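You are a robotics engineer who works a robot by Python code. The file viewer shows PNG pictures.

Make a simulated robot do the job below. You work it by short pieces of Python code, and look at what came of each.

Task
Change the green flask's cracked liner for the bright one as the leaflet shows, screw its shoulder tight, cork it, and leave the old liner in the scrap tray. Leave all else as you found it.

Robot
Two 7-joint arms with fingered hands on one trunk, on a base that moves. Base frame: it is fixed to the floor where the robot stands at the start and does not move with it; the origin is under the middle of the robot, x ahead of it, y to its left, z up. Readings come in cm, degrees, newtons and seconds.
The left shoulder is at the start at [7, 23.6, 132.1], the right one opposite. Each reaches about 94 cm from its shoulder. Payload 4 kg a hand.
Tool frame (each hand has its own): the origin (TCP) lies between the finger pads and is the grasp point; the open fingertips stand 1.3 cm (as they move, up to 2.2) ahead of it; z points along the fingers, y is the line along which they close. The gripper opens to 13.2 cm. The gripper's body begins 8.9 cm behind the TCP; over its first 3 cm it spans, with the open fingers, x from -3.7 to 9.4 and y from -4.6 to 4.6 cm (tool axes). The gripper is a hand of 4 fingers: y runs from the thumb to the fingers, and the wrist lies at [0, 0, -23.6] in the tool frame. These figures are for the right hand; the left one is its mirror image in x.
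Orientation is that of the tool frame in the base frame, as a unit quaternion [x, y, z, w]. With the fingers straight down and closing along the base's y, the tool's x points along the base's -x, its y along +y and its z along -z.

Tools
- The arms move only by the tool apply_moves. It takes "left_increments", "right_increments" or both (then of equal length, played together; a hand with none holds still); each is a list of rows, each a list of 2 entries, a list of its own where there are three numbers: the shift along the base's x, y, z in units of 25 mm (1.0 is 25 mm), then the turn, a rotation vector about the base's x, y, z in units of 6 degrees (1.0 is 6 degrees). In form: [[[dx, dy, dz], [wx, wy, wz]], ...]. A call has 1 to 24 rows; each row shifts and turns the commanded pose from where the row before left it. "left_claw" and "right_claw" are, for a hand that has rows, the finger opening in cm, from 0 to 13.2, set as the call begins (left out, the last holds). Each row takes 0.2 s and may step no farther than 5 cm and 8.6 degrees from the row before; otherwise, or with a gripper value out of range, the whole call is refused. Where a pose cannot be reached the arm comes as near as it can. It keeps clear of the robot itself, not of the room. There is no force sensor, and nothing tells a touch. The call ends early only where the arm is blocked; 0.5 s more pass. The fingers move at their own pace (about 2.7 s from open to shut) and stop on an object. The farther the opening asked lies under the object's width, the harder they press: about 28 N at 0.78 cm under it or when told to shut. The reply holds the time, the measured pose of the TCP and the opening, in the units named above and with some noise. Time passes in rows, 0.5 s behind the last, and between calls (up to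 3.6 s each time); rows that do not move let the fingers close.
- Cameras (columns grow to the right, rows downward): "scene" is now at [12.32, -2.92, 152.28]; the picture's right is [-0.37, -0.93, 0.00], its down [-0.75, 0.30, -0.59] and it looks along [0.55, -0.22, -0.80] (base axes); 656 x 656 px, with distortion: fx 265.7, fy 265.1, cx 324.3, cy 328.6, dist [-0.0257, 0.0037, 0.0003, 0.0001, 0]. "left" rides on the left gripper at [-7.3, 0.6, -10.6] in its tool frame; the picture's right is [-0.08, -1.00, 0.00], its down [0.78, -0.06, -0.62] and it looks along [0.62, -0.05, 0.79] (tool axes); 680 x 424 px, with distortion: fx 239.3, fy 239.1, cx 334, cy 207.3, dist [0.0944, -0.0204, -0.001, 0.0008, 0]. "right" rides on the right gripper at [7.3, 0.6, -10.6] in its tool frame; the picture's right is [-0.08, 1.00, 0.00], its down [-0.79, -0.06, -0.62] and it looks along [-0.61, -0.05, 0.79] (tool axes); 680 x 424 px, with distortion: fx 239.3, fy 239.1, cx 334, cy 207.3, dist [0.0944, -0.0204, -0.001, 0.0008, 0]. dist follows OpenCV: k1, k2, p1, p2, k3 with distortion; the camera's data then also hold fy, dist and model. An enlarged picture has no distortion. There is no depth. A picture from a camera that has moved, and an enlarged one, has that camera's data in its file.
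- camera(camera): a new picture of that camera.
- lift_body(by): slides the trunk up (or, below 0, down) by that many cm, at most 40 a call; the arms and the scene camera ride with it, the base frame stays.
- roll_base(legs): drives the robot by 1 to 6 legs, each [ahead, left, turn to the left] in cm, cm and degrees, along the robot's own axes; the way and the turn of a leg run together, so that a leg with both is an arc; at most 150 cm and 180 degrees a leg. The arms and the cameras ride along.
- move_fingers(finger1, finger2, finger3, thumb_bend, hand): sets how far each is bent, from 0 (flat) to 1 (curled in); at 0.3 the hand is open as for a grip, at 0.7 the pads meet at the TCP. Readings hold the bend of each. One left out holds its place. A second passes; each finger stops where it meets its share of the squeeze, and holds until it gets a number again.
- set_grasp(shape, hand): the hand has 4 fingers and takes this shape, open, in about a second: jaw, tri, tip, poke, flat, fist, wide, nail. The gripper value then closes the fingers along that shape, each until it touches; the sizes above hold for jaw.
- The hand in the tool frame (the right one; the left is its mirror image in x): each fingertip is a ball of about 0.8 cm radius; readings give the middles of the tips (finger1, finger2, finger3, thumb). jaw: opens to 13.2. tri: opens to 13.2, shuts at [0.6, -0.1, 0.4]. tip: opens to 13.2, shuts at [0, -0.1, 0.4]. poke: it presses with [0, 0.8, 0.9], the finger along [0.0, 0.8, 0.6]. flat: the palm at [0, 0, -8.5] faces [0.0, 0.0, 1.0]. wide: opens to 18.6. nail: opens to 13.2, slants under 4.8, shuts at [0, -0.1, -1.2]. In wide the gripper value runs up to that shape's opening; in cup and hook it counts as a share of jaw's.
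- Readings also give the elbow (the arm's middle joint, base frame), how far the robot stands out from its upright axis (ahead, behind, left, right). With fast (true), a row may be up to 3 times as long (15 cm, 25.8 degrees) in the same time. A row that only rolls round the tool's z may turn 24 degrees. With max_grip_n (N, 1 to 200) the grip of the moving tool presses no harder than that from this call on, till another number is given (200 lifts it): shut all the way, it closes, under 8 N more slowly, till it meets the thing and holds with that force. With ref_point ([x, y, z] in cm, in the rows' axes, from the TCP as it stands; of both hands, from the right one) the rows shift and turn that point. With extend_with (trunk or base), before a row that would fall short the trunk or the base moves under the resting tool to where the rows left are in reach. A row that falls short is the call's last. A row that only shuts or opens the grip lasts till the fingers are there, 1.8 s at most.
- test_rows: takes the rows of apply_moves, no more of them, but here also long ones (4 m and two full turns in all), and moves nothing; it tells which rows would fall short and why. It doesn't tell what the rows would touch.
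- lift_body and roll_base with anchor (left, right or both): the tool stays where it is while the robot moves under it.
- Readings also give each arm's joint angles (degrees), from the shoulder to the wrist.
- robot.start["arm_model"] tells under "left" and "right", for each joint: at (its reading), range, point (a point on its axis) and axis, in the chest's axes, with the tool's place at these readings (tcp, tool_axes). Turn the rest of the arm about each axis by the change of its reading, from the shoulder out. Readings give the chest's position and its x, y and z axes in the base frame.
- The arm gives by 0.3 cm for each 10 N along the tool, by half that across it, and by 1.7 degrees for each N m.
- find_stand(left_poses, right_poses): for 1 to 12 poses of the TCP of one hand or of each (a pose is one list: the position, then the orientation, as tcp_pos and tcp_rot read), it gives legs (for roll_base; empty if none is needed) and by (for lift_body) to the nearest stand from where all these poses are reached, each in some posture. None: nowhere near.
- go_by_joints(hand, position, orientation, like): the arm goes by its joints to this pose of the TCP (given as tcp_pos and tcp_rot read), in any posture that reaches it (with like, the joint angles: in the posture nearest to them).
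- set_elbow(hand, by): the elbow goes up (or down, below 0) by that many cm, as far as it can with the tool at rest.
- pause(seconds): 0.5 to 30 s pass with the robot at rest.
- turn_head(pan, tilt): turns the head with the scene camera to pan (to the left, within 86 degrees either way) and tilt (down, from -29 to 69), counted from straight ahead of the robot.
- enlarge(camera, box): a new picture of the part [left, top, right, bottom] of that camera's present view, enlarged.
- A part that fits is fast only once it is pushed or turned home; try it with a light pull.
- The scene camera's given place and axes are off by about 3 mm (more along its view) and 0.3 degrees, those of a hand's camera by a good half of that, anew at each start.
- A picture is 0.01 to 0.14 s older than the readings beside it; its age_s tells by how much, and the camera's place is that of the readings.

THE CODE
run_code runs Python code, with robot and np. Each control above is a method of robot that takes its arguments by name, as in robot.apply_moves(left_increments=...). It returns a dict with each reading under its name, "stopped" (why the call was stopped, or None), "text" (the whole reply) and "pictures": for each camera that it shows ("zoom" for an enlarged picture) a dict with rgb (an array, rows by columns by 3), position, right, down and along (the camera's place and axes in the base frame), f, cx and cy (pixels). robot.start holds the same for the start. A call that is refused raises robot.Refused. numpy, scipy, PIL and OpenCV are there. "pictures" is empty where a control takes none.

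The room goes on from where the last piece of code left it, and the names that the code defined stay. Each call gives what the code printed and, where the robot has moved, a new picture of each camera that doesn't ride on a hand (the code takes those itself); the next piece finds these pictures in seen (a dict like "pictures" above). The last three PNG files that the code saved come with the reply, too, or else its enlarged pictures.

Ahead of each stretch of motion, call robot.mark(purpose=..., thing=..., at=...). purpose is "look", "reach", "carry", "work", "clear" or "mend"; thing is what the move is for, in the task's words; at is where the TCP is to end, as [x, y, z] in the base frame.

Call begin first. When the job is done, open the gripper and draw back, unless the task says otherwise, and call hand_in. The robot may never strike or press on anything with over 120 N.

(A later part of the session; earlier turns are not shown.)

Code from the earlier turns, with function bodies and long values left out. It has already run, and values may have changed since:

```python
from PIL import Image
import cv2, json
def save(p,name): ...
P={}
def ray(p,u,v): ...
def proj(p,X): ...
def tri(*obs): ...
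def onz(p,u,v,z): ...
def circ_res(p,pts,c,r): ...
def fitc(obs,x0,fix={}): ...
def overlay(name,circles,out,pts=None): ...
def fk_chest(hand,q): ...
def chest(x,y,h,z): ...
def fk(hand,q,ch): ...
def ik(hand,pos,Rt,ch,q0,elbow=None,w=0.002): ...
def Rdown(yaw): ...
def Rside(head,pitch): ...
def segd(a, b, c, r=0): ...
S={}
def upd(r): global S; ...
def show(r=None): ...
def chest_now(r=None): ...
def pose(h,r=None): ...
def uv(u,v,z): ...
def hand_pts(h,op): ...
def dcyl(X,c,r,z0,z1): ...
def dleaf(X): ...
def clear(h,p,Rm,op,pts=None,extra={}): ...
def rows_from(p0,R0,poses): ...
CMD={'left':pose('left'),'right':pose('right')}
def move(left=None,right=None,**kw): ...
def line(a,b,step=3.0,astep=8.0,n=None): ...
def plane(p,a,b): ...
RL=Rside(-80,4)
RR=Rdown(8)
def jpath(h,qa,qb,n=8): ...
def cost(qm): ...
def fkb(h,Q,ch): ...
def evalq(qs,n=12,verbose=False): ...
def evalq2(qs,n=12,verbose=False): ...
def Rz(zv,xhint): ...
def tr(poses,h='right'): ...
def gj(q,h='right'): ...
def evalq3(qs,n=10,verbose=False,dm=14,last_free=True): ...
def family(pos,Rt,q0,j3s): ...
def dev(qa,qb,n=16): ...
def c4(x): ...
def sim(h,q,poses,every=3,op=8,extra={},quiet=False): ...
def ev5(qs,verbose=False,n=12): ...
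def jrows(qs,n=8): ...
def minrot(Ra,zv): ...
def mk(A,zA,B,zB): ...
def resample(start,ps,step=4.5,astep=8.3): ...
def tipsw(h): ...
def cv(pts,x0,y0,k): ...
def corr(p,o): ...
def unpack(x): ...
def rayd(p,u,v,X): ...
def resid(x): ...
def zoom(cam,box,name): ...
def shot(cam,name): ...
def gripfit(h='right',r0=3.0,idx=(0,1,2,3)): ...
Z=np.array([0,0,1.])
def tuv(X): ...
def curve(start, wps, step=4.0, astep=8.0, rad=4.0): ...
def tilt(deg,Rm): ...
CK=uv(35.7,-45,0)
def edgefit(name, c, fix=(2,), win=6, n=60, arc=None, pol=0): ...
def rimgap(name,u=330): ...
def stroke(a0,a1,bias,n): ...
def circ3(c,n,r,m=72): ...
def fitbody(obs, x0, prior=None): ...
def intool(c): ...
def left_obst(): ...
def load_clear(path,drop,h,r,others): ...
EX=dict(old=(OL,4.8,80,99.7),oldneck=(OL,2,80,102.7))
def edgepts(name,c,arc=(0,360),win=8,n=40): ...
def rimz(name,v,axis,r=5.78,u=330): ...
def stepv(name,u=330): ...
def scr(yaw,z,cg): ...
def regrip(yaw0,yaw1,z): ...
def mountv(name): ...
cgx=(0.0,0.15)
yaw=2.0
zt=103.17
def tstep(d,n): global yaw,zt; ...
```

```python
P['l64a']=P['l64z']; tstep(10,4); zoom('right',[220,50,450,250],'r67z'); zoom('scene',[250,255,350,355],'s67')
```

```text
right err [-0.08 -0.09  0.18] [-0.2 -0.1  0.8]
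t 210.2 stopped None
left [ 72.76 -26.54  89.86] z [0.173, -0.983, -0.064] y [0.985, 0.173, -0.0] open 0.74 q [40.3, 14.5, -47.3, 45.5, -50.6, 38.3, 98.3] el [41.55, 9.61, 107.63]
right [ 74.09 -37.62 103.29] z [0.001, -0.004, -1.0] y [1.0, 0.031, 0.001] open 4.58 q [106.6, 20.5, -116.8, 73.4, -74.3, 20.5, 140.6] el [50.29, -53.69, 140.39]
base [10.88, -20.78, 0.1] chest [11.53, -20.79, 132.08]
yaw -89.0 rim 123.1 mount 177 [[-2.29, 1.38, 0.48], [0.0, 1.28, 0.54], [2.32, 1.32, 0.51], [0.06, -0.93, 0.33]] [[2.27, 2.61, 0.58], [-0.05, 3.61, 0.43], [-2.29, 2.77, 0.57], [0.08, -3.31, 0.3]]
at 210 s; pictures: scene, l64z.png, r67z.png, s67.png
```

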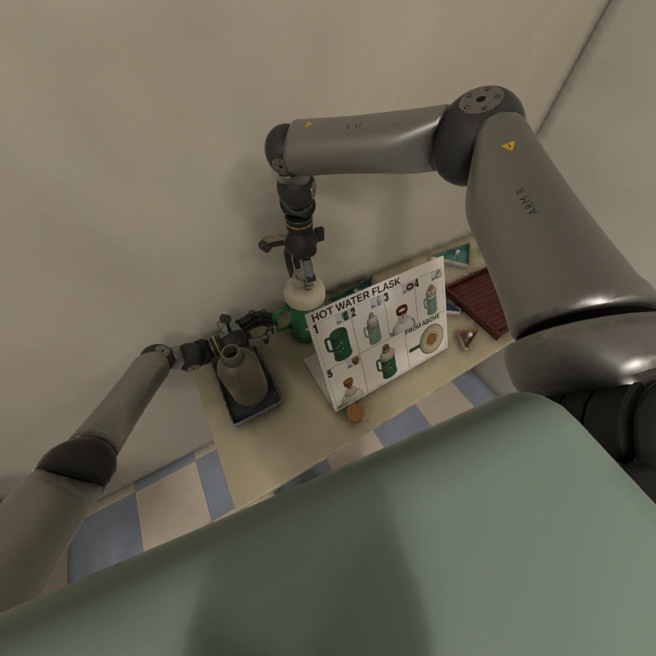

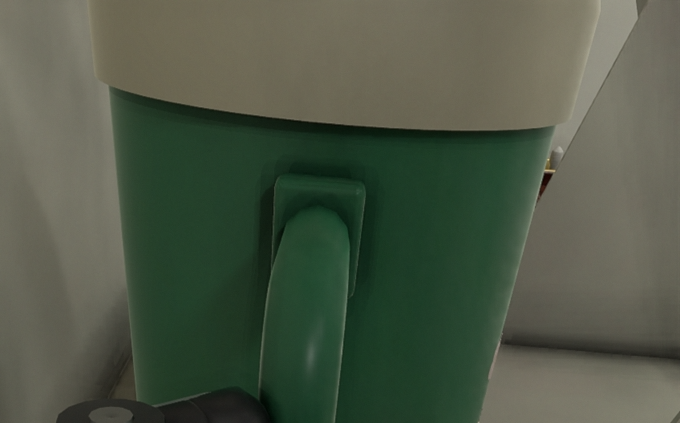

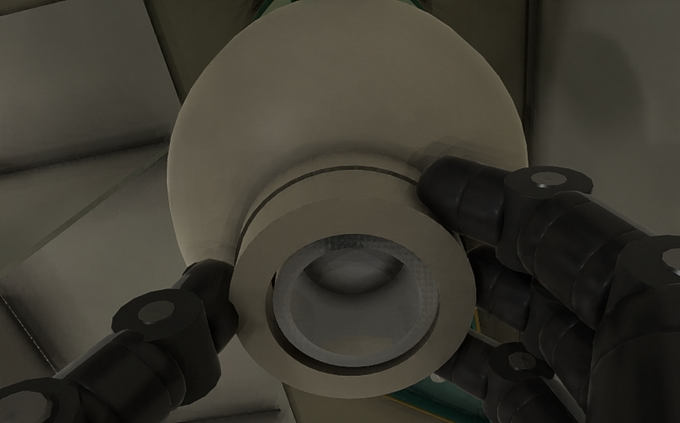

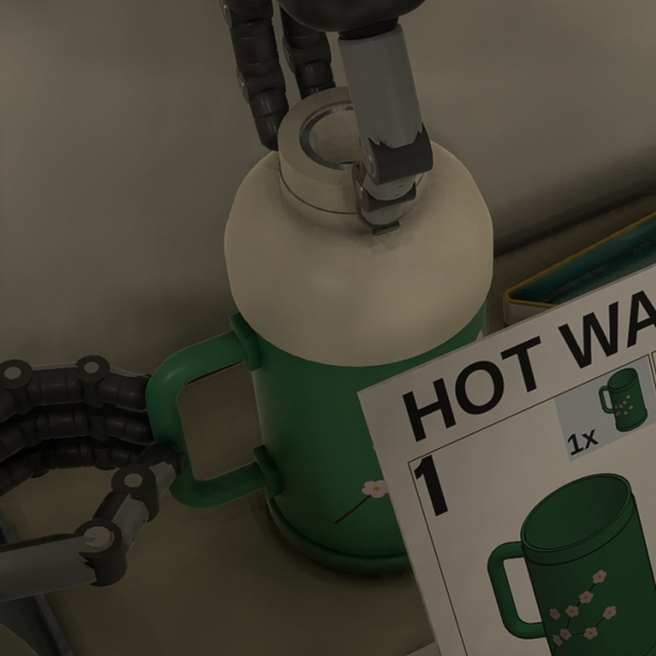

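```python
P['l64b']=P['l64z']; zt-=0.3
tstep(12,5); zoom('right',[220,50,450,250],'r68z'); zoom('scene',[250,255,350,355],'s68')
```

```text
right err [ 0.06 -0.06  0.21] [-0.3  0.   1. ]
t 211.6 stopped None
left [ 72.81 -26.57  89.84] z [0.174, -0.983, -0.065] y [0.985, 0.174, 0.001] open 0.67 q [40.2, 14.7, -46.8, 46.2, -50.7, 37.7, 98.6] el [41.39, 9.45, 107.27]
right [ 74.23 -37.56 103.01] z [-0.0, -0.006, -1.0] y [0.985, -0.173, 0.0] open 4.6 q [106.5, 20.3, -116.5, 73.1, -74.9, 20.3, 152.0] el [50.13, -53.82, 140.21]
base [10.87, -20.78, 0.1] chest [11.39, -20.72, 131.92]
yaw -101.0 rim 124.9 mount 178 [[-2.31, 1.41, 0.61], [-0.01, 1.34, 0.67], [2.32, 1.32, 0.51], [0.06, -0.93, 0.33]] [[2.33, 2.5, 0.45], [-0.05, 3.61, 0.43], [-2.29, 2.77, 0.57], [0.08, -3.31, 0.3]]
at 212 s; pictures: scene, l64z.png, r68z.png, s68.png
```

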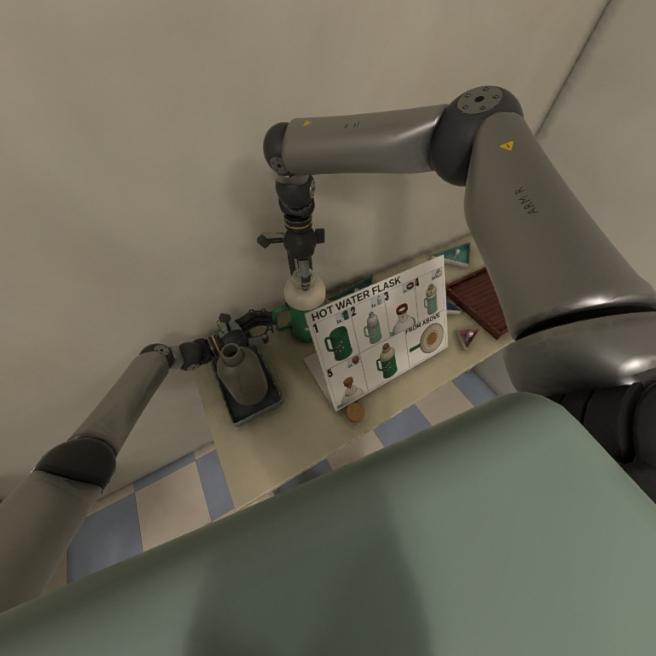

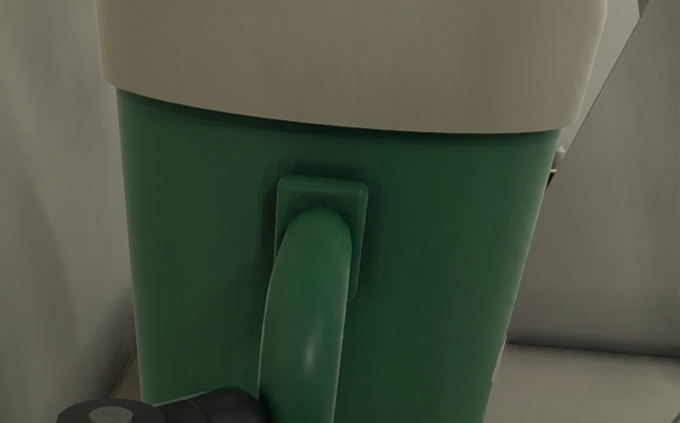

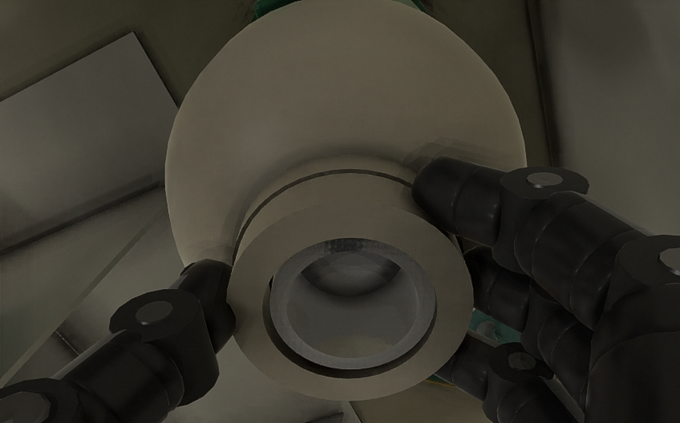

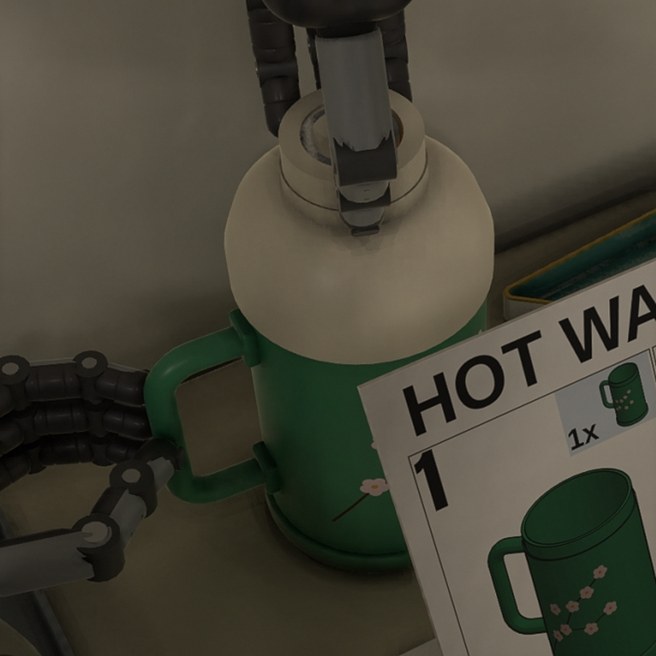

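```python
P['l64c']=P['l64z']
def fine(name):
    g=cv2.GaussianBlur(P[name]['rgb'].astype(np.float32),(0,0),1.0)
    m0=mountv(name); row=g[m0+8:m0+22].mean(0).sum(1); d=np.gradient(row)
    ul=255+np.argmax(d[255:300]); ur=345+np.argmin(d[345:390]); uc=(ul+ur)//2
    def sub(a,k):
        w=np.maximum(a[k-3:k+4]-0.2*a[k],0); return (w*np.arange(k-3,k+4)).sum()/w.sum()
    ms=[];rs=[]
    for u in range(uc-24,uc+25,4):
        col=g[:,u-2:u+3].mean(1); dm=np.gradient(col.sum(1)); k=m0-5+np.argmax(dm[m0-5:m0+6]); ms.append(sub(dm,k))
        dr=-np.gradient(col[:,0]); k=100+np.argmax(dr[100:140]); rs.append(sub(dr,k))
    col=g[135].sum(1); rowg=g[150,:,1]-g[150,:,0]; w=np.where(rowg>6)[0]
    return dict(mount=round(np.mean(ms),2),rim=round(np.mean(rs),2),gap=round(np.mean(ms)-np.mean(rs),2),mw=int(ur-ul),uc=int(uc),bw=int(w.max()-w.min()))
for n in ('l12z','l13z','l14z','l63z','l64a','l64b','l64c'): print(n,fine(n))
```

```text
l12z {'mount': np.float64(181.7), 'rim': np.float64(123.13), 'gap': np.float64(58.57), 'mw': 98, 'uc': 328, 'bw': 461}
l13z {'mount': np.float64(181.77), 'rim': np.float64(123.26), 'gap': np.float64(58.51), 'mw': 99, 'uc': 329, 'bw': 462}
l14z {'mount': np.float64(182.09), 'rim': np.float64(119.16), 'gap': np.float64(62.93), 'mw': 99, 'uc': 331, 'bw': 464}
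l63z {'mount': np.float64(172.73), 'rim': np.float64(111.25), 'gap': np.float64(61.47), 'mw': 93, 'uc': 316, 'bw': 437}
l64a {'mount': np.float64(175.66), 'rim': np.float64(120.33), 'gap': np.float64(55.34), 'mw': 92, 'uc': 317, 'bw': 434}
l64b {'mount': np.float64(176.77), 'rim': np.float64(122.17), 'gap': np.float64(54.59), 'mw': 92, 'uc': 319, 'bw': 435}
l64c {'mount': np.float64(177.85), 'rim': np.float64(124.1), 'gap': np.float64(53.75), 'mw': 92, 'uc': 322, 'bw': 434}
at 212 s; pictures: none, as the robot has not moved
```

```python
tstep(12,5); P['l64d']=P['l64z']; print(fine('l64d')); zoom('scene',[250,255,350,355],'s69')
```

```text
right err [-0.19  0.16  0.18] [-0.2  0.   2.1]
t 213.1 stopped None
left [ 72.95 -26.41  89.78] z [0.178, -0.982, -0.065] y [0.984, 0.178, 0.001] open 0.67 q [40.2, 14.7, -46.8, 46.1, -50.6, 37.7, 98.7] el [41.52, 9.41, 107.35]
right [ 73.99 -37.31 102.97] z [-0.001, -0.003, -1.0] y [0.934, -0.357, 0.001] open 4.59 q [105.3, 20.9, -113.9, 73.1, -76.5, 18.5, 162.6] el [50.33, -53.65, 139.63]
base [10.88, -20.78, 0.1] chest [11.4, -20.7, 131.93]
yaw -113.0 rim 125.2 mount 178 [[-2.33, 1.56, 0.55], [-0.01, 1.34, 0.53], [2.28, 1.14, 0.3], [-0.01, -0.8, 0.17]] [[2.29, 2.31, 0.41], [-0.08, 3.46, 0.52], [-2.32, 2.84, 0.51], [0.08, -3.31, 0.3]]
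{'mount': np.float64(178.41), 'rim': np.float64(124.96), 'gap': np.float64(53.45), 'mw': 92, 'uc': 326, 'bw': 434}
at 213 s; pictures: scene, l64z.png, s69.png
```

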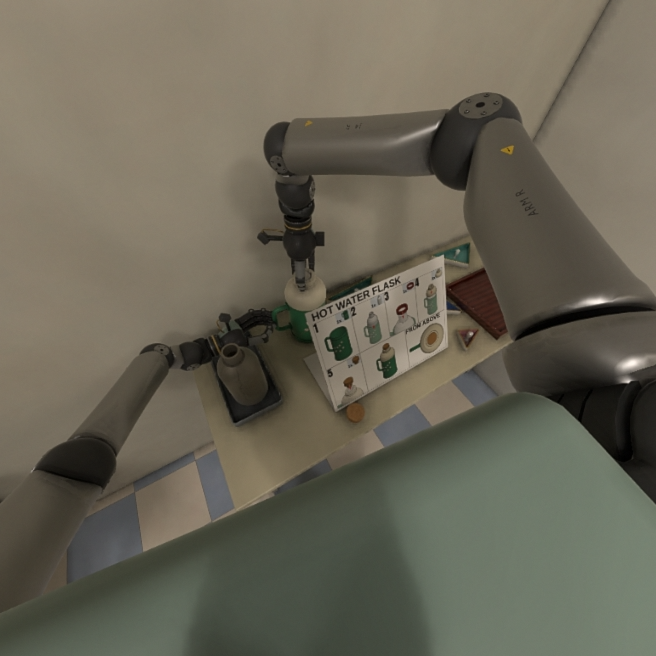

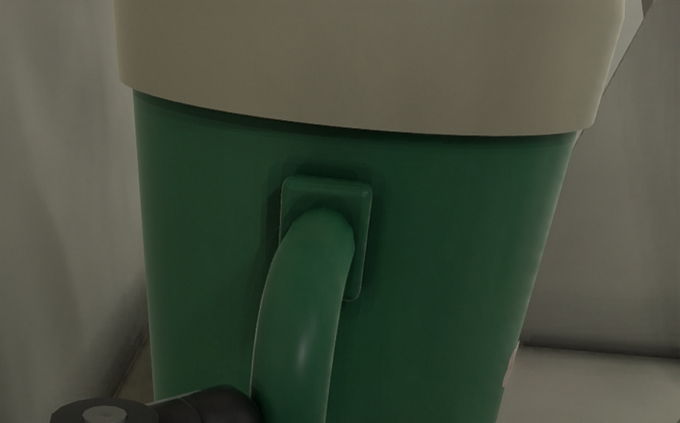

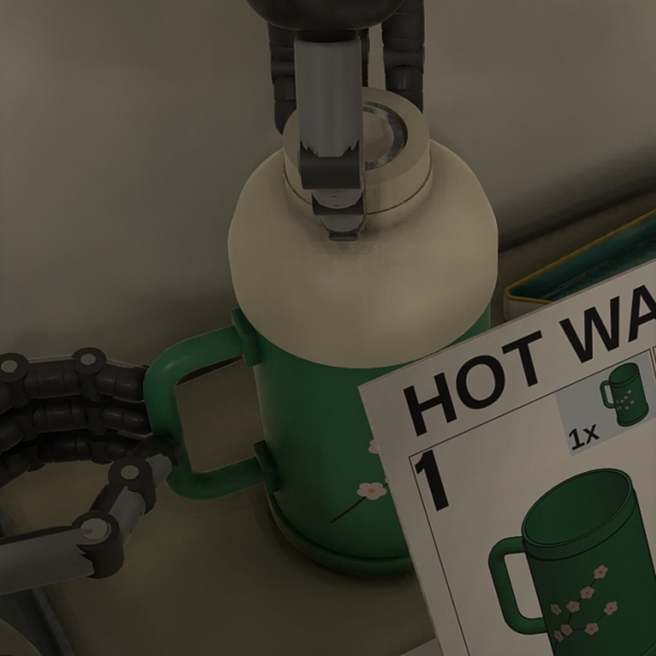

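```python
robot.mark(purpose='clear',thing="flask's shoulder and handle",at=[74.2,-37.5,108])
a=CMD['right']; aL=CMD['left']
move(left=[aL]*4,right=[(a[0]+Z*0.15,Rdown(yaw+1.5))]*4,left_claw=5.0,right_claw=8.0)
print(S['left_fingertips'],S['right_fingertips'])
zoom('scene',[250,255,350,355],'s70'); zoom('left',[230,0,470,130],'l70z'); print(fine('l70z'))
```

```text
left err [-0.03  0.09  0.21] [-0.4 -0.1 -0.2]
right err [ 0.15 -0.1   0.23] [-0.2 -0.1 -0.3]
t 214.4 stopped None
left [ 72.7  -26.85  89.73] z [0.169, -0.984, -0.062] y [0.986, 0.169, 0.001] open 3.82 q [40.0, 14.6, -46.9, 46.6, -50.8, 37.6, 98.5] el [41.45, 9.45, 107.27]
right [ 74.33 -37.57 103.17] z [0.002, -0.003, -1.0] y [0.929, -0.371, 0.003] open 7.71 q [105.1, 20.7, -113.9, 72.3, -76.7, 18.6, 162.8] el [50.53, -53.75, 139.43]
base [10.87, -20.78, 0.1] chest [11.4, -20.81, 131.92]
[[-2.33, 2.87, 0.48], [0.0, 2.82, 0.48], [2.29, 3.04, 0.52], [-0.01, -2.68, 0.39]] [[2.31, 4.44, 0.44], [0.03, 5.01, 0.55], [-2.3, 4.68, 0.46], [0.01, -4.99, 0.3]]
{'mount': np.float64(176.24), 'rim': np.float64(122.44), 'gap': np.float64(53.79), 'mw': 92, 'uc': 318, 'bw': 433}
at 214 s; pictures: scene, s70.png, l70z.png
```

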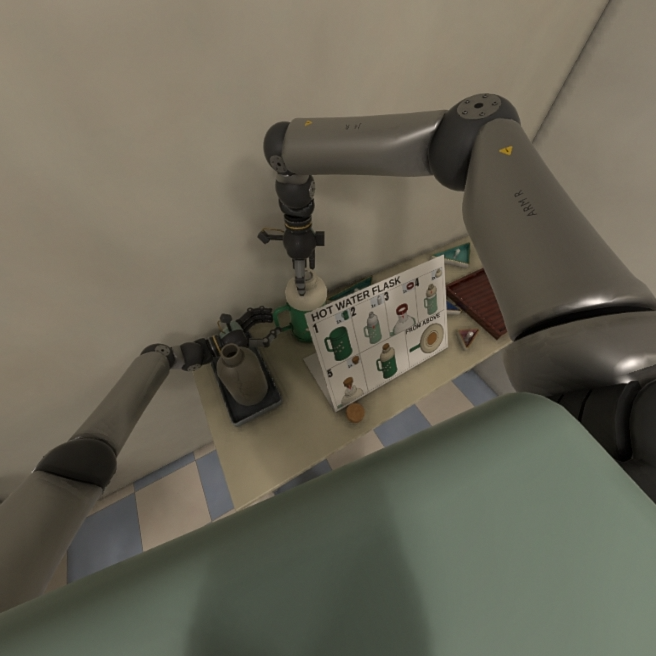

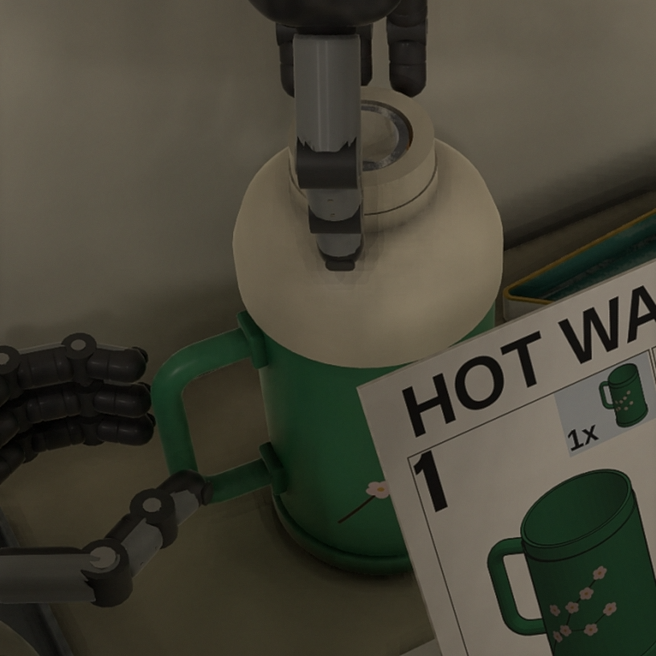

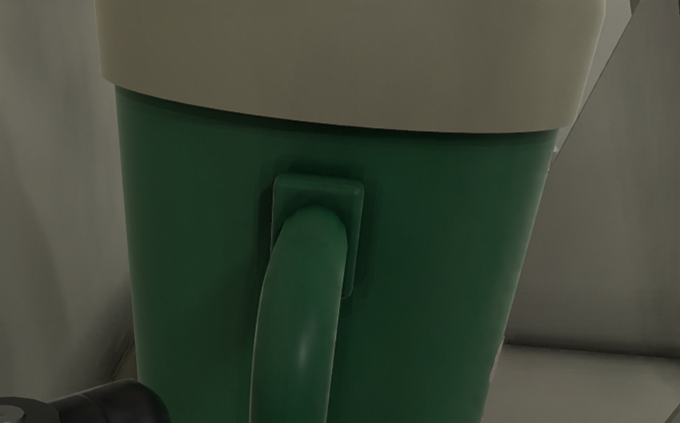

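```python
FL=np.array([74.2,-38.0]); a=CMD['right']
path=line(a,(a[0]+Z*3.5,a[1]),step=1.8)
path+=curve(path[-1],[(np.array([72.5,-38,113]),Rdown(-98)),(uv(46,-42.5,113.5),tilt(4,Rdown(-50))),(uv(35.7,-42.5,99),tilt(7,Rdown(-15))),(CK+Z*87.8,RR)],step=4.0,astep=8.4,rad=3.5)
aL=CMD['left']; pLb=aL[0]-RL[:,2]*6
lp=curve(aL,[(pLb,RL),(np.array([69.5,-12,103]),RL),(np.array([66,-4,112]),RL)],step=2.2,rad=3)
ch=chest_now(); print(len(path),len(lp)); sim('right',S['right_joint angles'],path,op=7.6,extra=EX,quiet=True); sim('left',S['left_joint angles'],lp,op=5,extra=EX,every=4)
lp2=lp+[lp[-1]]*(len(path)-len(lp))
t=robot.test_rows(left_increments=rows_from(*CMD['left'],lp2),right_increments=rows_from(*CMD['right'],path))['text']; print(t)
```

```text
17 16
worst {'wall': 4.3, 'leaf': 3.1, 'flask': 1.9, 'liner': 12.7, 'table': 3.5, 'old': 15.1, 'oldneck': 16.1} err 0.03
0 [ 72. -25.  90.] [ 40.  16. -47.  47. -52.  38.  98.] 0.0 [ 41.  11. 107.]
4 [ 71. -18.  94.] [ 35.  27. -39.  63. -56.  35. 104.] 0.0 [ 38.  17. 107.]
8 [ 70. -13. 101.] [ 31.  35. -30.  77. -59.  33. 113.] 0.0 [ 35.  21. 108.]
12 [ 68.  -8. 107.] [ 28.  42. -21.  88. -62.  35. 121.] 0.0 [ 33.  25. 110.]
15 [ 66.  -4. 112.] [ 25.  48. -14.  94. -64.  38. 126.] 0.0 [ 31.  28. 112.]
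worst {'wall': 6.2, 'leaf': 18.5, 'flask': 6.5, 'liner': 12.8, 'table': 3.3, 'old': 2.3, 'oldneck': 5.1} err 0.02
every row is in reach
left fingertips at the last pose, as now bent (base frame): [[69.1, -3.9, 114.4], [69.0, -3.8, 112.1], [69.2, -3.6, 109.8], [62.9, -4.8, 112.1]]
right fingertips at the last pose, as now bent (base frame): [[38.8, -35.3, 87.4], [41.0, -34.5, 87.4], [43.4, -34.6, 87.4], [42.4, -44.5, 87.6]]
at 214 s; pictures: scene
```

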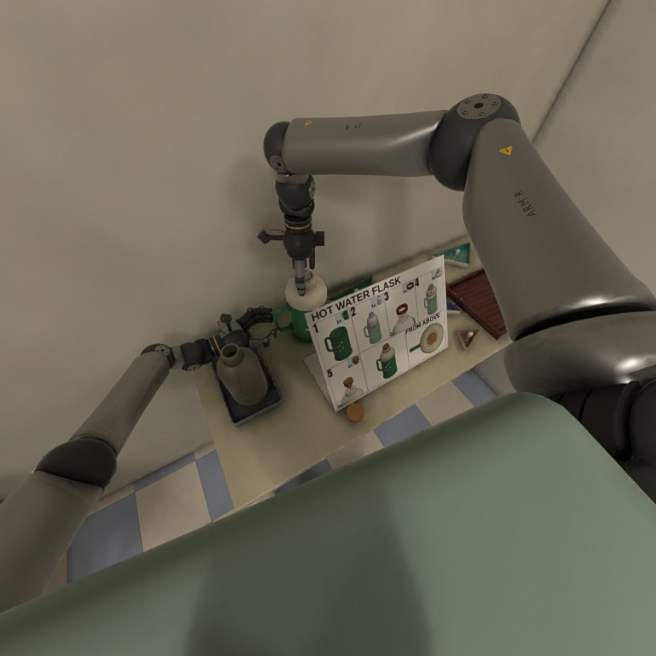

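```python
lp=curve(aL,[(pLb+np.array([0.8,0,0.5]),RL),(np.array([71,-13,103]),RL),(np.array([67,-5,112]),RL)],step=2.2,rad=3)
robot.mark(purpose='reach',thing='cork',at=(CK+Z*83.6).round(1).tolist())
move(left=lp,right=path,left_claw=4.5,right_claw=7.6)
zoom('right',[230,40,450,240],'r71z'); zoom('scene',[280,255,335,310],'s71')
c=edgefit('r71z',[41.75,-39.7,84.1,2.35],win=16,fix=(2,),arc=(-85,100)); print(c); overlay('r71z',[c[0]],'o1.png')
print(edgefit('s71',[74.25,-38.1,103.76,2.93],win=20,fix=(2,)))
```

```text
left err [-0.14  0.01 -0.04] [-0.4 -0.2 -0. ]
right err [ 0.17 -0.16  0.11] [-0.   0.1  0.1]
t 219.0 stopped None
left [ 66.86  -4.99 111.96] z [0.173, -0.983, -0.062] y [0.985, 0.173, 0.001] open 4.52 q [26.7, 45.5, -13.7, 92.7, -65.6, 36.5, 125.7] el [31.47, 27.12, 110.97]
right [ 41.79 -39.75  87.91] z [-0.002, -0.0, -1.0] y [-0.142, 0.99, 0.0] open 7.62 q [93.2, 40.5, -125.4, 136.5, -64.0, -21.8, 82.2] el [46.09, -64.64, 131.58]
base [10.87, -20.78, 0.1] chest [11.43, -20.76, 131.76]
(array([ 41.74, -39.73,  84.1 ,   2.33]), 60, 0.009)
(array([ 73.96, -37.95, 103.76,   2.94]), 52, 0.007)
at 219 s; pictures: scene, r71z.png, s71.png, o1.png
```

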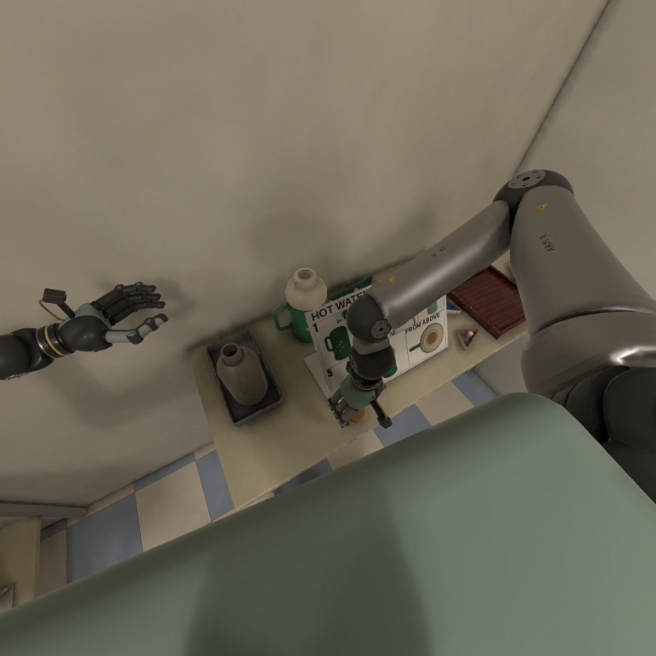

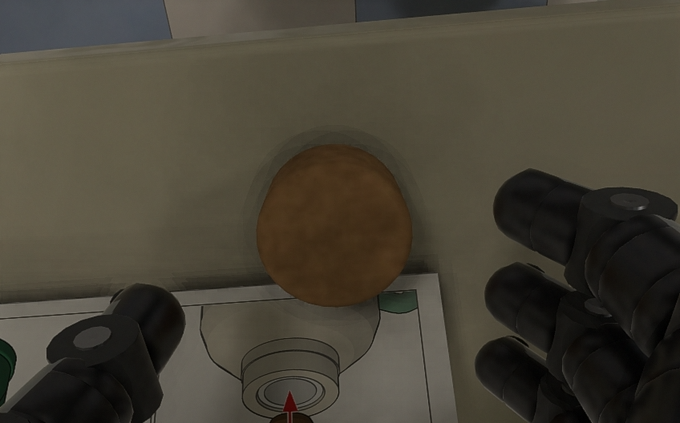

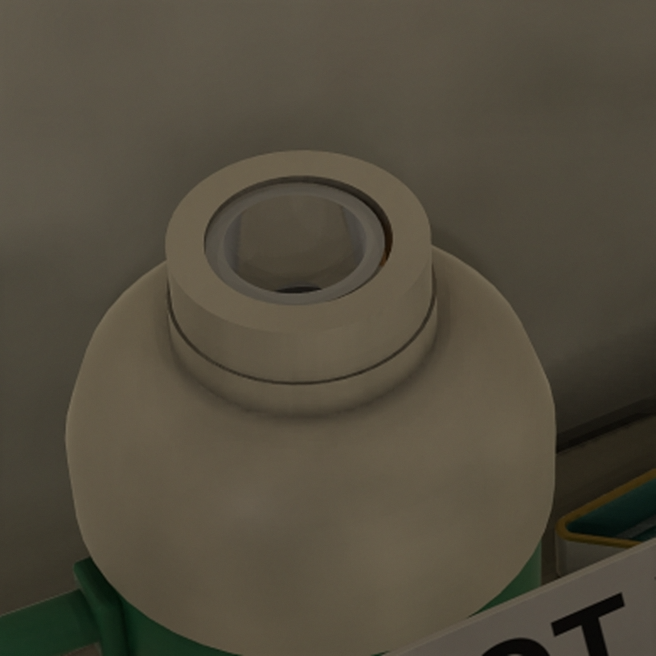

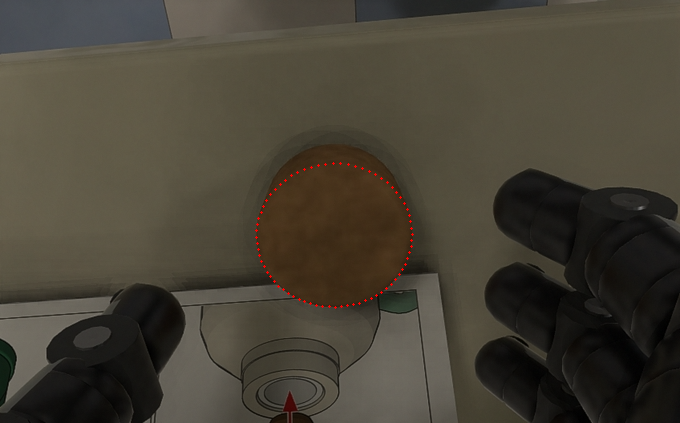

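```python
pk=np.array([41.6,-39.56,83.7])
move(right=[(pk+Z*dz,RR) for dz in (2.3,0.8,0)])
move(right=[CMD['right']]*5,right_claw=0.0,max_grip_n=200)
cg=gripfit(r0=3.0); zoom('right',[250,100,430,240],'r72z'); S72=S
pm_=np.array([73.88,-37.88,0])
path=[(pk+Z*dz,RR) for dz in (0.6,2.2)]
path+=curve(path[-1],[(uv(35.8,-43,99),tilt(7,RR)),(uv(45,-43,115),tilt(4,RR)),(pm_+np.array([-1.5,0,114.5]),RR),(pm_+Z*110.5,RR),(pm_+Z*108.2,RR)],step=3.9,rad=3.5)
print(len(path)); sim('right',S['right_joint angles'],path,op=4.5,extra=EX,quiet=True)
cl=load_clear(path[:-3],3.7,4,2.4,EX); print(cl)
t=tr(path); print(t.split('\n')[0])
if 'every row' in t and min(cl.values())>2 and np.hypot(cg[0],cg[1])<0.4:
    robot.mark(purpose='carry',thing='cork',at=[73.9,-37.9,105.3])
    move(right=path); cg=gripfit(r0=3.0); zoom('right',[250,60,430,240],'r73z'); zoom('scene',[280,243,330,293],'s73')
    for n in ('r73z','s73'): Image.fromarray(np.clip(P[n]['rgb']*1.7,0,255).astype(np.uint8)).save(n+'.png')
```

```text
right err [ 0.2  -0.19 -0.01] [-0.   0.2  0.3]
t 220.0 stopped None
left [ 66.89  -4.97 111.95] z [0.172, -0.983, -0.063] y [0.985, 0.172, 0.0] open 4.52 q [26.7, 45.5, -13.8, 92.7, -65.6, 36.5, 125.7] el [31.47, 27.12, 110.97]
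right [ 41.8  -39.75  83.69] z [-0.004, -0.0, -1.0] y [-0.144, 0.99, 0.0] open 7.62 q [87.0, 39.8, -127.0, 130.9, -60.2, -26.2, 76.9] el [46.11, -64.41, 128.43]
base [10.88, -20.78, 0.1] chest [11.42, -20.75, 131.76]
right err [ 0.22 -0.19  0.02] [-0.   0.1  0.1]
t 222.7 stopped None
left [ 66.9   -4.98 111.94] z [0.172, -0.983, -0.063] y [0.985, 0.172, 0.0] open 4.52 q [26.7, 45.5, -13.8, 92.6, -65.6, 36.5, 125.7] el [31.47, 27.12, 110.97]
right [ 41.82 -39.75  83.72] z [-0.002, -0.0, -1.0] y [-0.142, 0.99, 0.0] open 3.62 q [87.0, 39.9, -126.9, 131.0, -60.1, -26.2, 76.9] el [46.31, -64.77, 128.48]
base [10.87, -20.78, 0.1] chest [11.43, -20.75, 131.76]
tips [[2.35, 1.95, 0.53], [-0.01, 2.92, 0.54], [-2.26, 1.49, 0.44], [0.0, -3.2, 0.41]] centre(tool) [ 0.23 -0.16  0.48] r 2.23 res [-0.04  0.06 -0.04  0.01] world [ 41.61 -39.95  83.24]
17
worst {'wall': 6.3, 'leaf': 1.3, 'flask': 0.3, 'liner': 14.7, 'table': 0.0, 'old': 16.5, 'oldneck': 18.2} err 0.03
{'left': 28.4, 'leaf': 1.1, 'old': 18.0, 'oldneck': 19.3}
every row is in reach
at 223 s; pictures: scene, r72z.png
```

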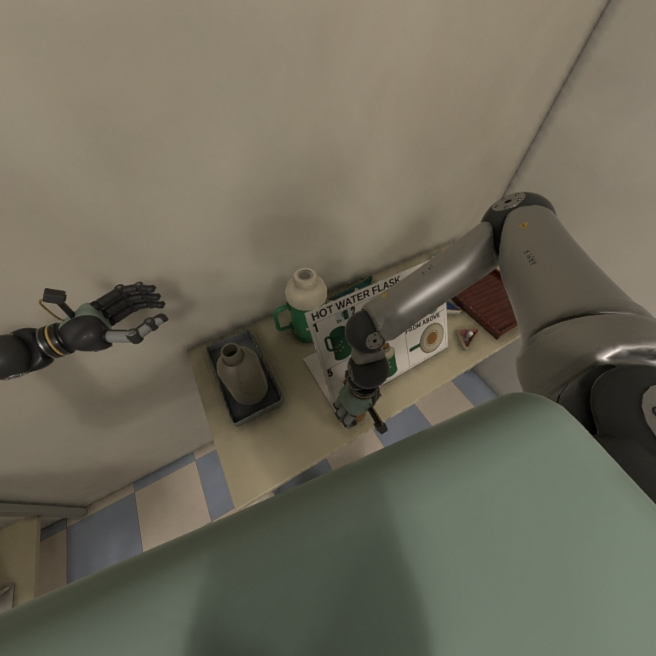

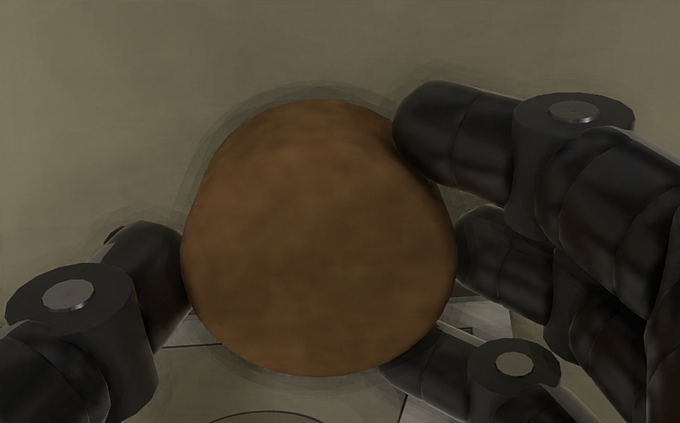

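```python
pm_=np.array([74.06,-37.8,0])
path=[(pk+Z*dz,RR) for dz in (0.6,2.2)]
path+=curve(path[-1],[(uv(35.8,-43,99),tilt(7,RR)),(uv(45,-43,115),tilt(4,RR)),(pm_+np.array([-1.5,0,114.5]),RR),(pm_+Z*110.5,RR),(pm_+Z*108.2,RR)],step=3.9,rad=3.5)
cl=load_clear(path[2:-3],3.7,4,2.4,EX); print(cl)
t=tr(path); print(t.split('\n')[0])
if 'every row' in t and min(cl.values())>2:
    robot.mark(purpose='carry',thing='cork',at=[74.1,-37.8,105.3])
    move(right=path); cg=gripfit(r0=3.0); zoom('right',[250,60,430,240],'r73z'); zoom('scene',[280,243,330,293],'s73')
    for n in ('r73z','s73'): Image.fromarray(np.clip(P[n]['rgb']*1.7,0,255).astype(np.uint8)).save(n+'.png')
```

```text
{'left': 28.3, 'leaf': 3.4, 'old': 18.0, 'oldneck': 19.3}
every row is in reach
right err [0.07 0.23 0.38] [-0.   0.2  0.1]
t 226.6 stopped None
left [ 66.91  -4.97 111.94] z [0.172, -0.983, -0.063] y [0.985, 0.172, 0.0] open 4.52 q [26.4, 45.5, -13.7, 92.8, -65.5, 36.5, 125.6] el [31.63, 27.17, 111.02]
right [ 74.13 -37.57 108.58] z [-0.004, -0.0, -1.0] y [-0.142, 0.99, 0.0] open 3.4 q [118.4, 17.1, -129.0, 76.2, -67.4, 33.1, 48.5] el [48.94, -52.29, 146.37]
base [10.88, -20.78, 0.1] chest [11.4, -20.68, 131.96]
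tips [[2.31, 1.9, 0.51], [0.04, 2.77, 0.53], [-2.27, 1.34, 0.41], [0.02, -2.97, 0.34]] centre(tool) [ 0.23 -0.1   0.45] r 2.08 res [ 0.   -0.01  0.   -0.  ] world [ 73.91 -37.7  108.13]
at 227 s; pictures: scene, r73z.png, s73.png
```

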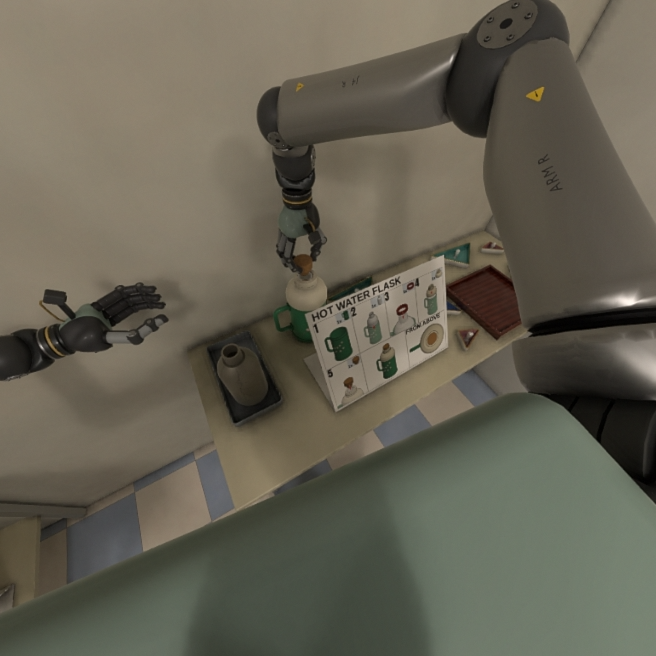

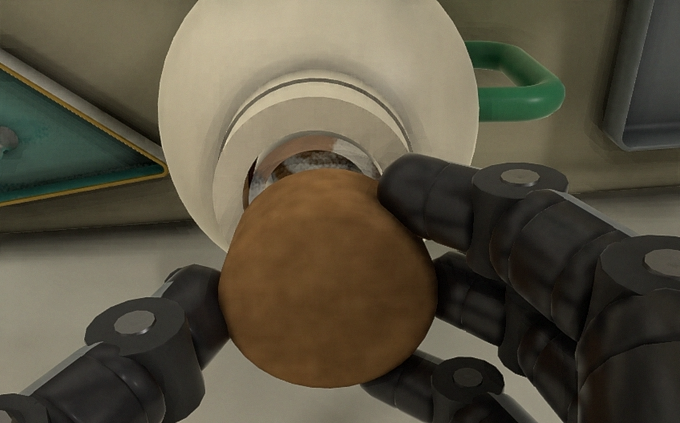

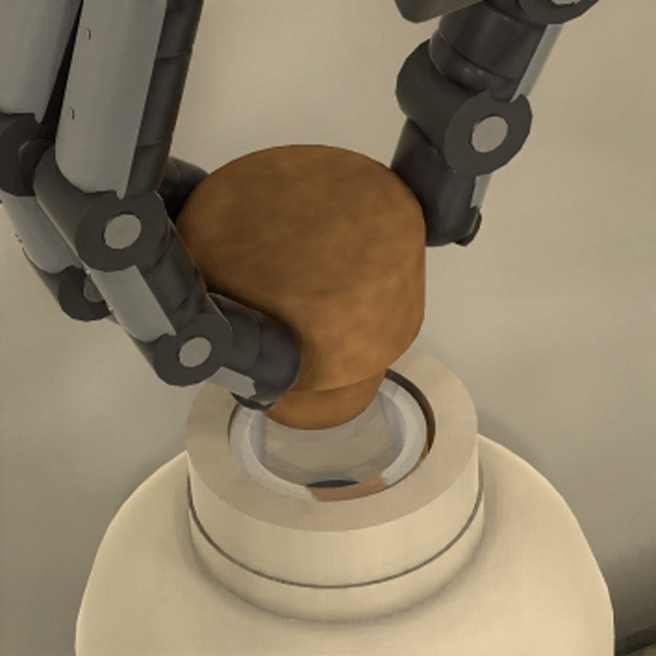

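```python
for n in ('r73z','s73'):
    q=dict(P[n]); q['rgb']=np.clip(q['rgb']*1.7,0,255).astype(np.uint8); P[n+'b']=q
a1=edgefit('r73zb',[73.95,-37.9,103.76,2.93],win=14,fix=(2,3),arc=(125,275))[0]; a2=edgefit('r73zb',[73.9,-37.7,108.9,2.35],win=14,fix=(3,),arc=(-80,100))[0]
b1=edgefit('s73b',[73.96,-37.95,103.76,2.93],win=10,fix=(2,3),arc=(70,290))[0]; b2=edgefit('s73b',[73.9,-37.7,108.85,2.35],win=12,fix=(2,3),arc=(-90,50))[0]; b3=edgefit('s73b',[73.9,-37.7,104.85,1.25],win=12,fix=(2,3),arc=(100,220))[0]
b4=edgefit('s73b',[73.96,-37.88,103.6,1.98],win=6,fix=(2,3),arc=(-140,-40))[0]
print('hand: neck',a1,'cork',a2,'| scene: neck',b1,'cork',b2,'plug',b3,'liner',b4)
overlay('r73zb',[a1,a2],'o1.png'); overlay('s73b',[b1,b2,b3,b4],'o2.png')
```

```text
hand: neck [ 73.7  -37.86 103.76   2.93] cork [ 74.09 -37.57 108.88   2.35] | scene: neck [ 73.93 -37.97 103.76   2.93] cork [ 74.13 -37.7  108.85   2.35] plug [ 74.06 -37.7  104.85   1.25] liner [ 74.   -37.92 103.6    1.98]
at 227 s; pictures: o1.png, o2.png
```

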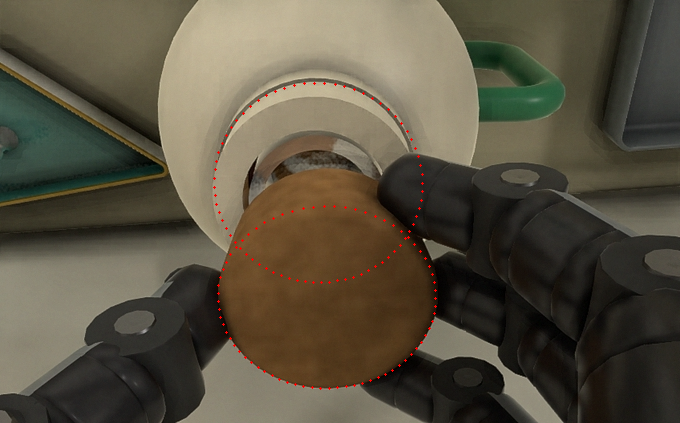

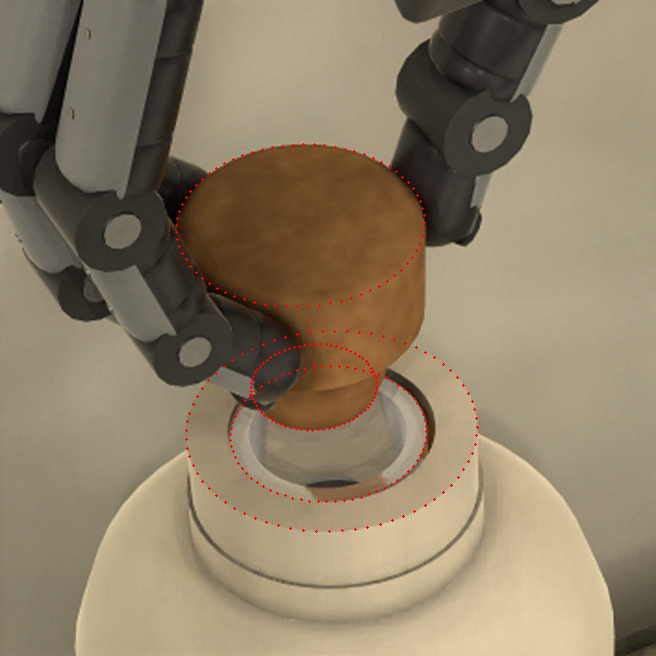

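```python
pm_=np.array([73.98,-38.04,0])
robot.mark(purpose='work',thing='cork (press home)',at=[74.0,-38.0,105.1])
move(right=[(pm_+Z*z,RR) for z in (107.5,106.8,106.1,105.6,105.2,104.9,104.65)])
gripfit(r0=3.0); zoom('scene',[265,235,365,335],'s74'); zoom('scene',[280,248,330,298],'s74z'); zoom('right',[250,60,430,240],'r74z')
def corkh(n):
    q=dict(P[n]); q['rgb']=np.clip(q['rgb']*1.7,0,255).astype(np.uint8); P[n+'b']=q
    nk=edgefit(n+'b',[73.95,-37.95,102.28,3.01],win=10,fix=(2,3),arc=(130,240))[0]
    ck=edgefit(n+'b',[nk[0]+0.05,nk[1]+0.03,105.8,2.35],win=16,fix=(0,1,3),arc=(-90,30))[0]; overlay(n+'b',[nk,ck],'o1.png'); return nk,ck
print(corkh('s74z'))
```

```text
right err [0.24 0.17 0.71] [ 0.  -0.1  0.1]
t 228.4 stopped None
left [ 66.77  -5.01 112.01] z [0.169, -0.984, -0.062] y [0.986, 0.169, 0.001] open 4.52 q [26.5, 45.5, -14.0, 92.4, -65.5, 36.6, 125.3] el [31.63, 27.18, 111.17]
right [ 74.22 -37.87 105.36] z [0.002, 0.0, -1.0] y [-0.142, 0.99, -0.0] open 3.48 q [113.8, 18.5, -127.1, 75.8, -66.9, 28.7, 48.0] el [49.57, -52.77, 143.87]
base [10.87, -20.78, 0.1] chest [11.27, -20.73, 132.22]
tips [[2.32, 1.71, 0.49], [0.04, 2.77, 0.53], [-2.24, 1.2, 0.36], [0.1, -3.15, 0.33]] centre(tool) [ 0.23 -0.22  0.43] r 2.11 res [-0.06  0.09 -0.06  0.02] world [ 74.03 -38.12 104.93]
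(array([ 73.88, -37.95, 102.28,   3.01]), array([ 73.93, -37.92, 105.82,   2.35]))
at 228 s; pictures: scene, s74z.png, r74z.png, o1.png
```

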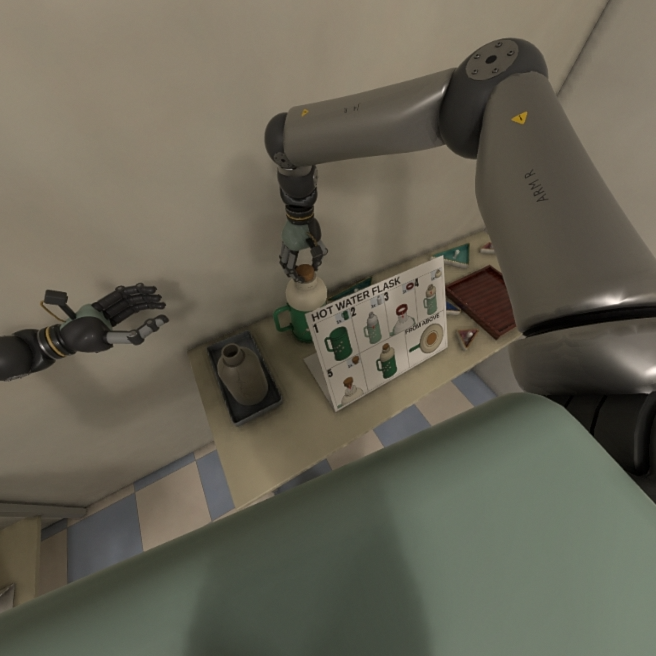

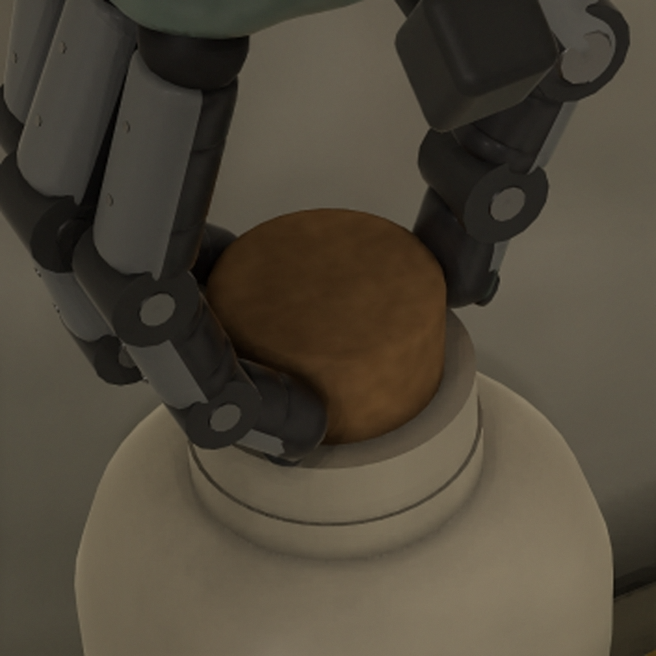

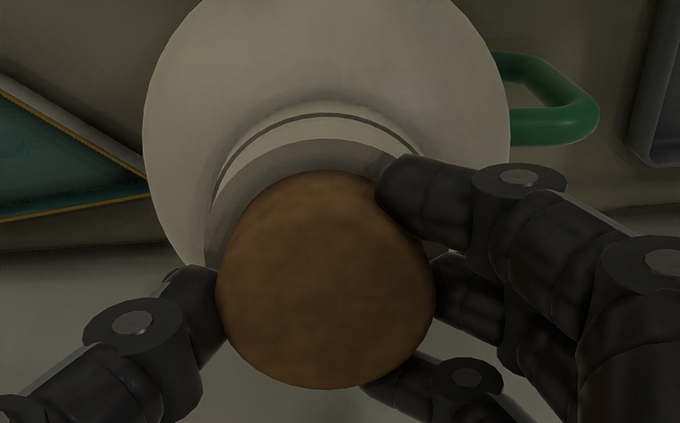

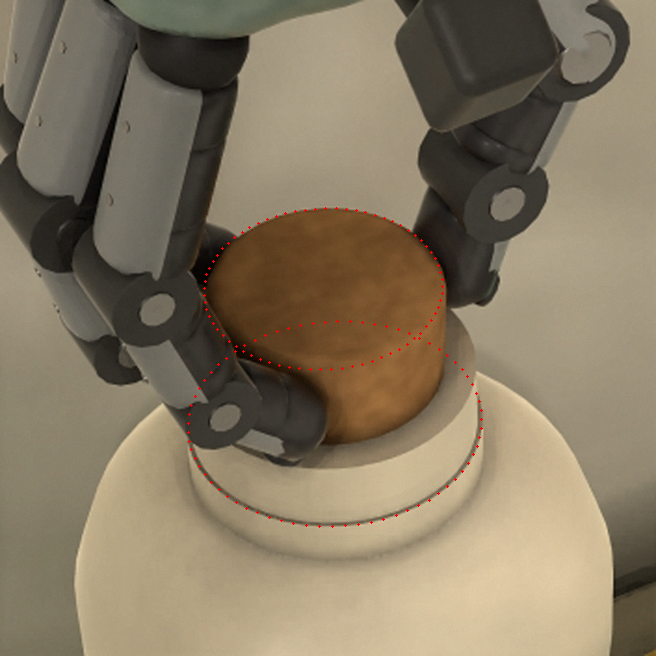

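```python
def corkref(n,ax):
    q=dict(P[n]); q['rgb']=np.clip(q['rgb']*1.7,0,255).astype(np.uint8); P[n+'b']=q
    nk=edgefit(n+'b',[ax[0],ax[1],102.28,3.01],win=6,fix=(2,3),arc=(130,240))[0]
    ck=edgefit(n+'b',[nk[0],nk[1],105.8,2.35],win=8,fix=(0,1,3),arc=(-90,30))[0]; return nk,ck
print('first',corkref('s7',(74.3,-39.95)),'now',corkref('s74',(73.9,-37.95)))
move(right=[(pm_+Z*z,RR) for z in (104.45,104.3)])
gripfit(r0=3.0); zoom('scene',[265,235,365,335],'s75'); print('now',corkref('s75',(73.9,-37.95))); zoom('right',[250,60,430,240],'r75z')
```

```text
first (array([ 74.26, -39.87, 102.28,   3.01]), array([ 74.26, -39.87, 105.88,   2.35])) now (array([ 73.9 , -37.93, 102.28,   3.01]), array([ 73.9 , -37.93, 105.85,   2.35]))
right err [0.25 0.16 1.02] [ 0.  -0.1  0. ]
t 229.0 stopped None
left [ 66.72  -4.99 112.03] z [0.172, -0.983, -0.061] y [0.985, 0.172, 0.002] open 4.52 q [26.6, 45.5, -14.0, 92.3, -65.6, 36.6, 125.3] el [31.63, 27.18, 111.17]
right [ 74.23 -37.88 105.32] z [0.002, 0.0, -1.0] y [-0.14, 0.99, -0.0] open 3.47 q [113.6, 18.4, -127.1, 75.5, -66.8, 28.6, 47.9] el [49.65, -52.66, 144.0]
base [10.87, -20.78, 0.1] chest [11.1, -20.6, 132.1]
tips [[2.32, 1.71, 0.49], [0.04, 2.77, 0.53], [-2.24, 1.2, 0.36], [-0.04, -3.03, 0.26]] centre(tool) [ 0.22 -0.16  0.41] r 2.06 res [-0.05  0.08 -0.05  0.02] world [ 74.03 -38.07 104.91]
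now (array([ 73.91, -37.93, 102.28,   3.01]), array([ 73.91, -37.93, 105.85,   2.35]))
at 229 s; pictures: scene, s75.png, r75z.png
```

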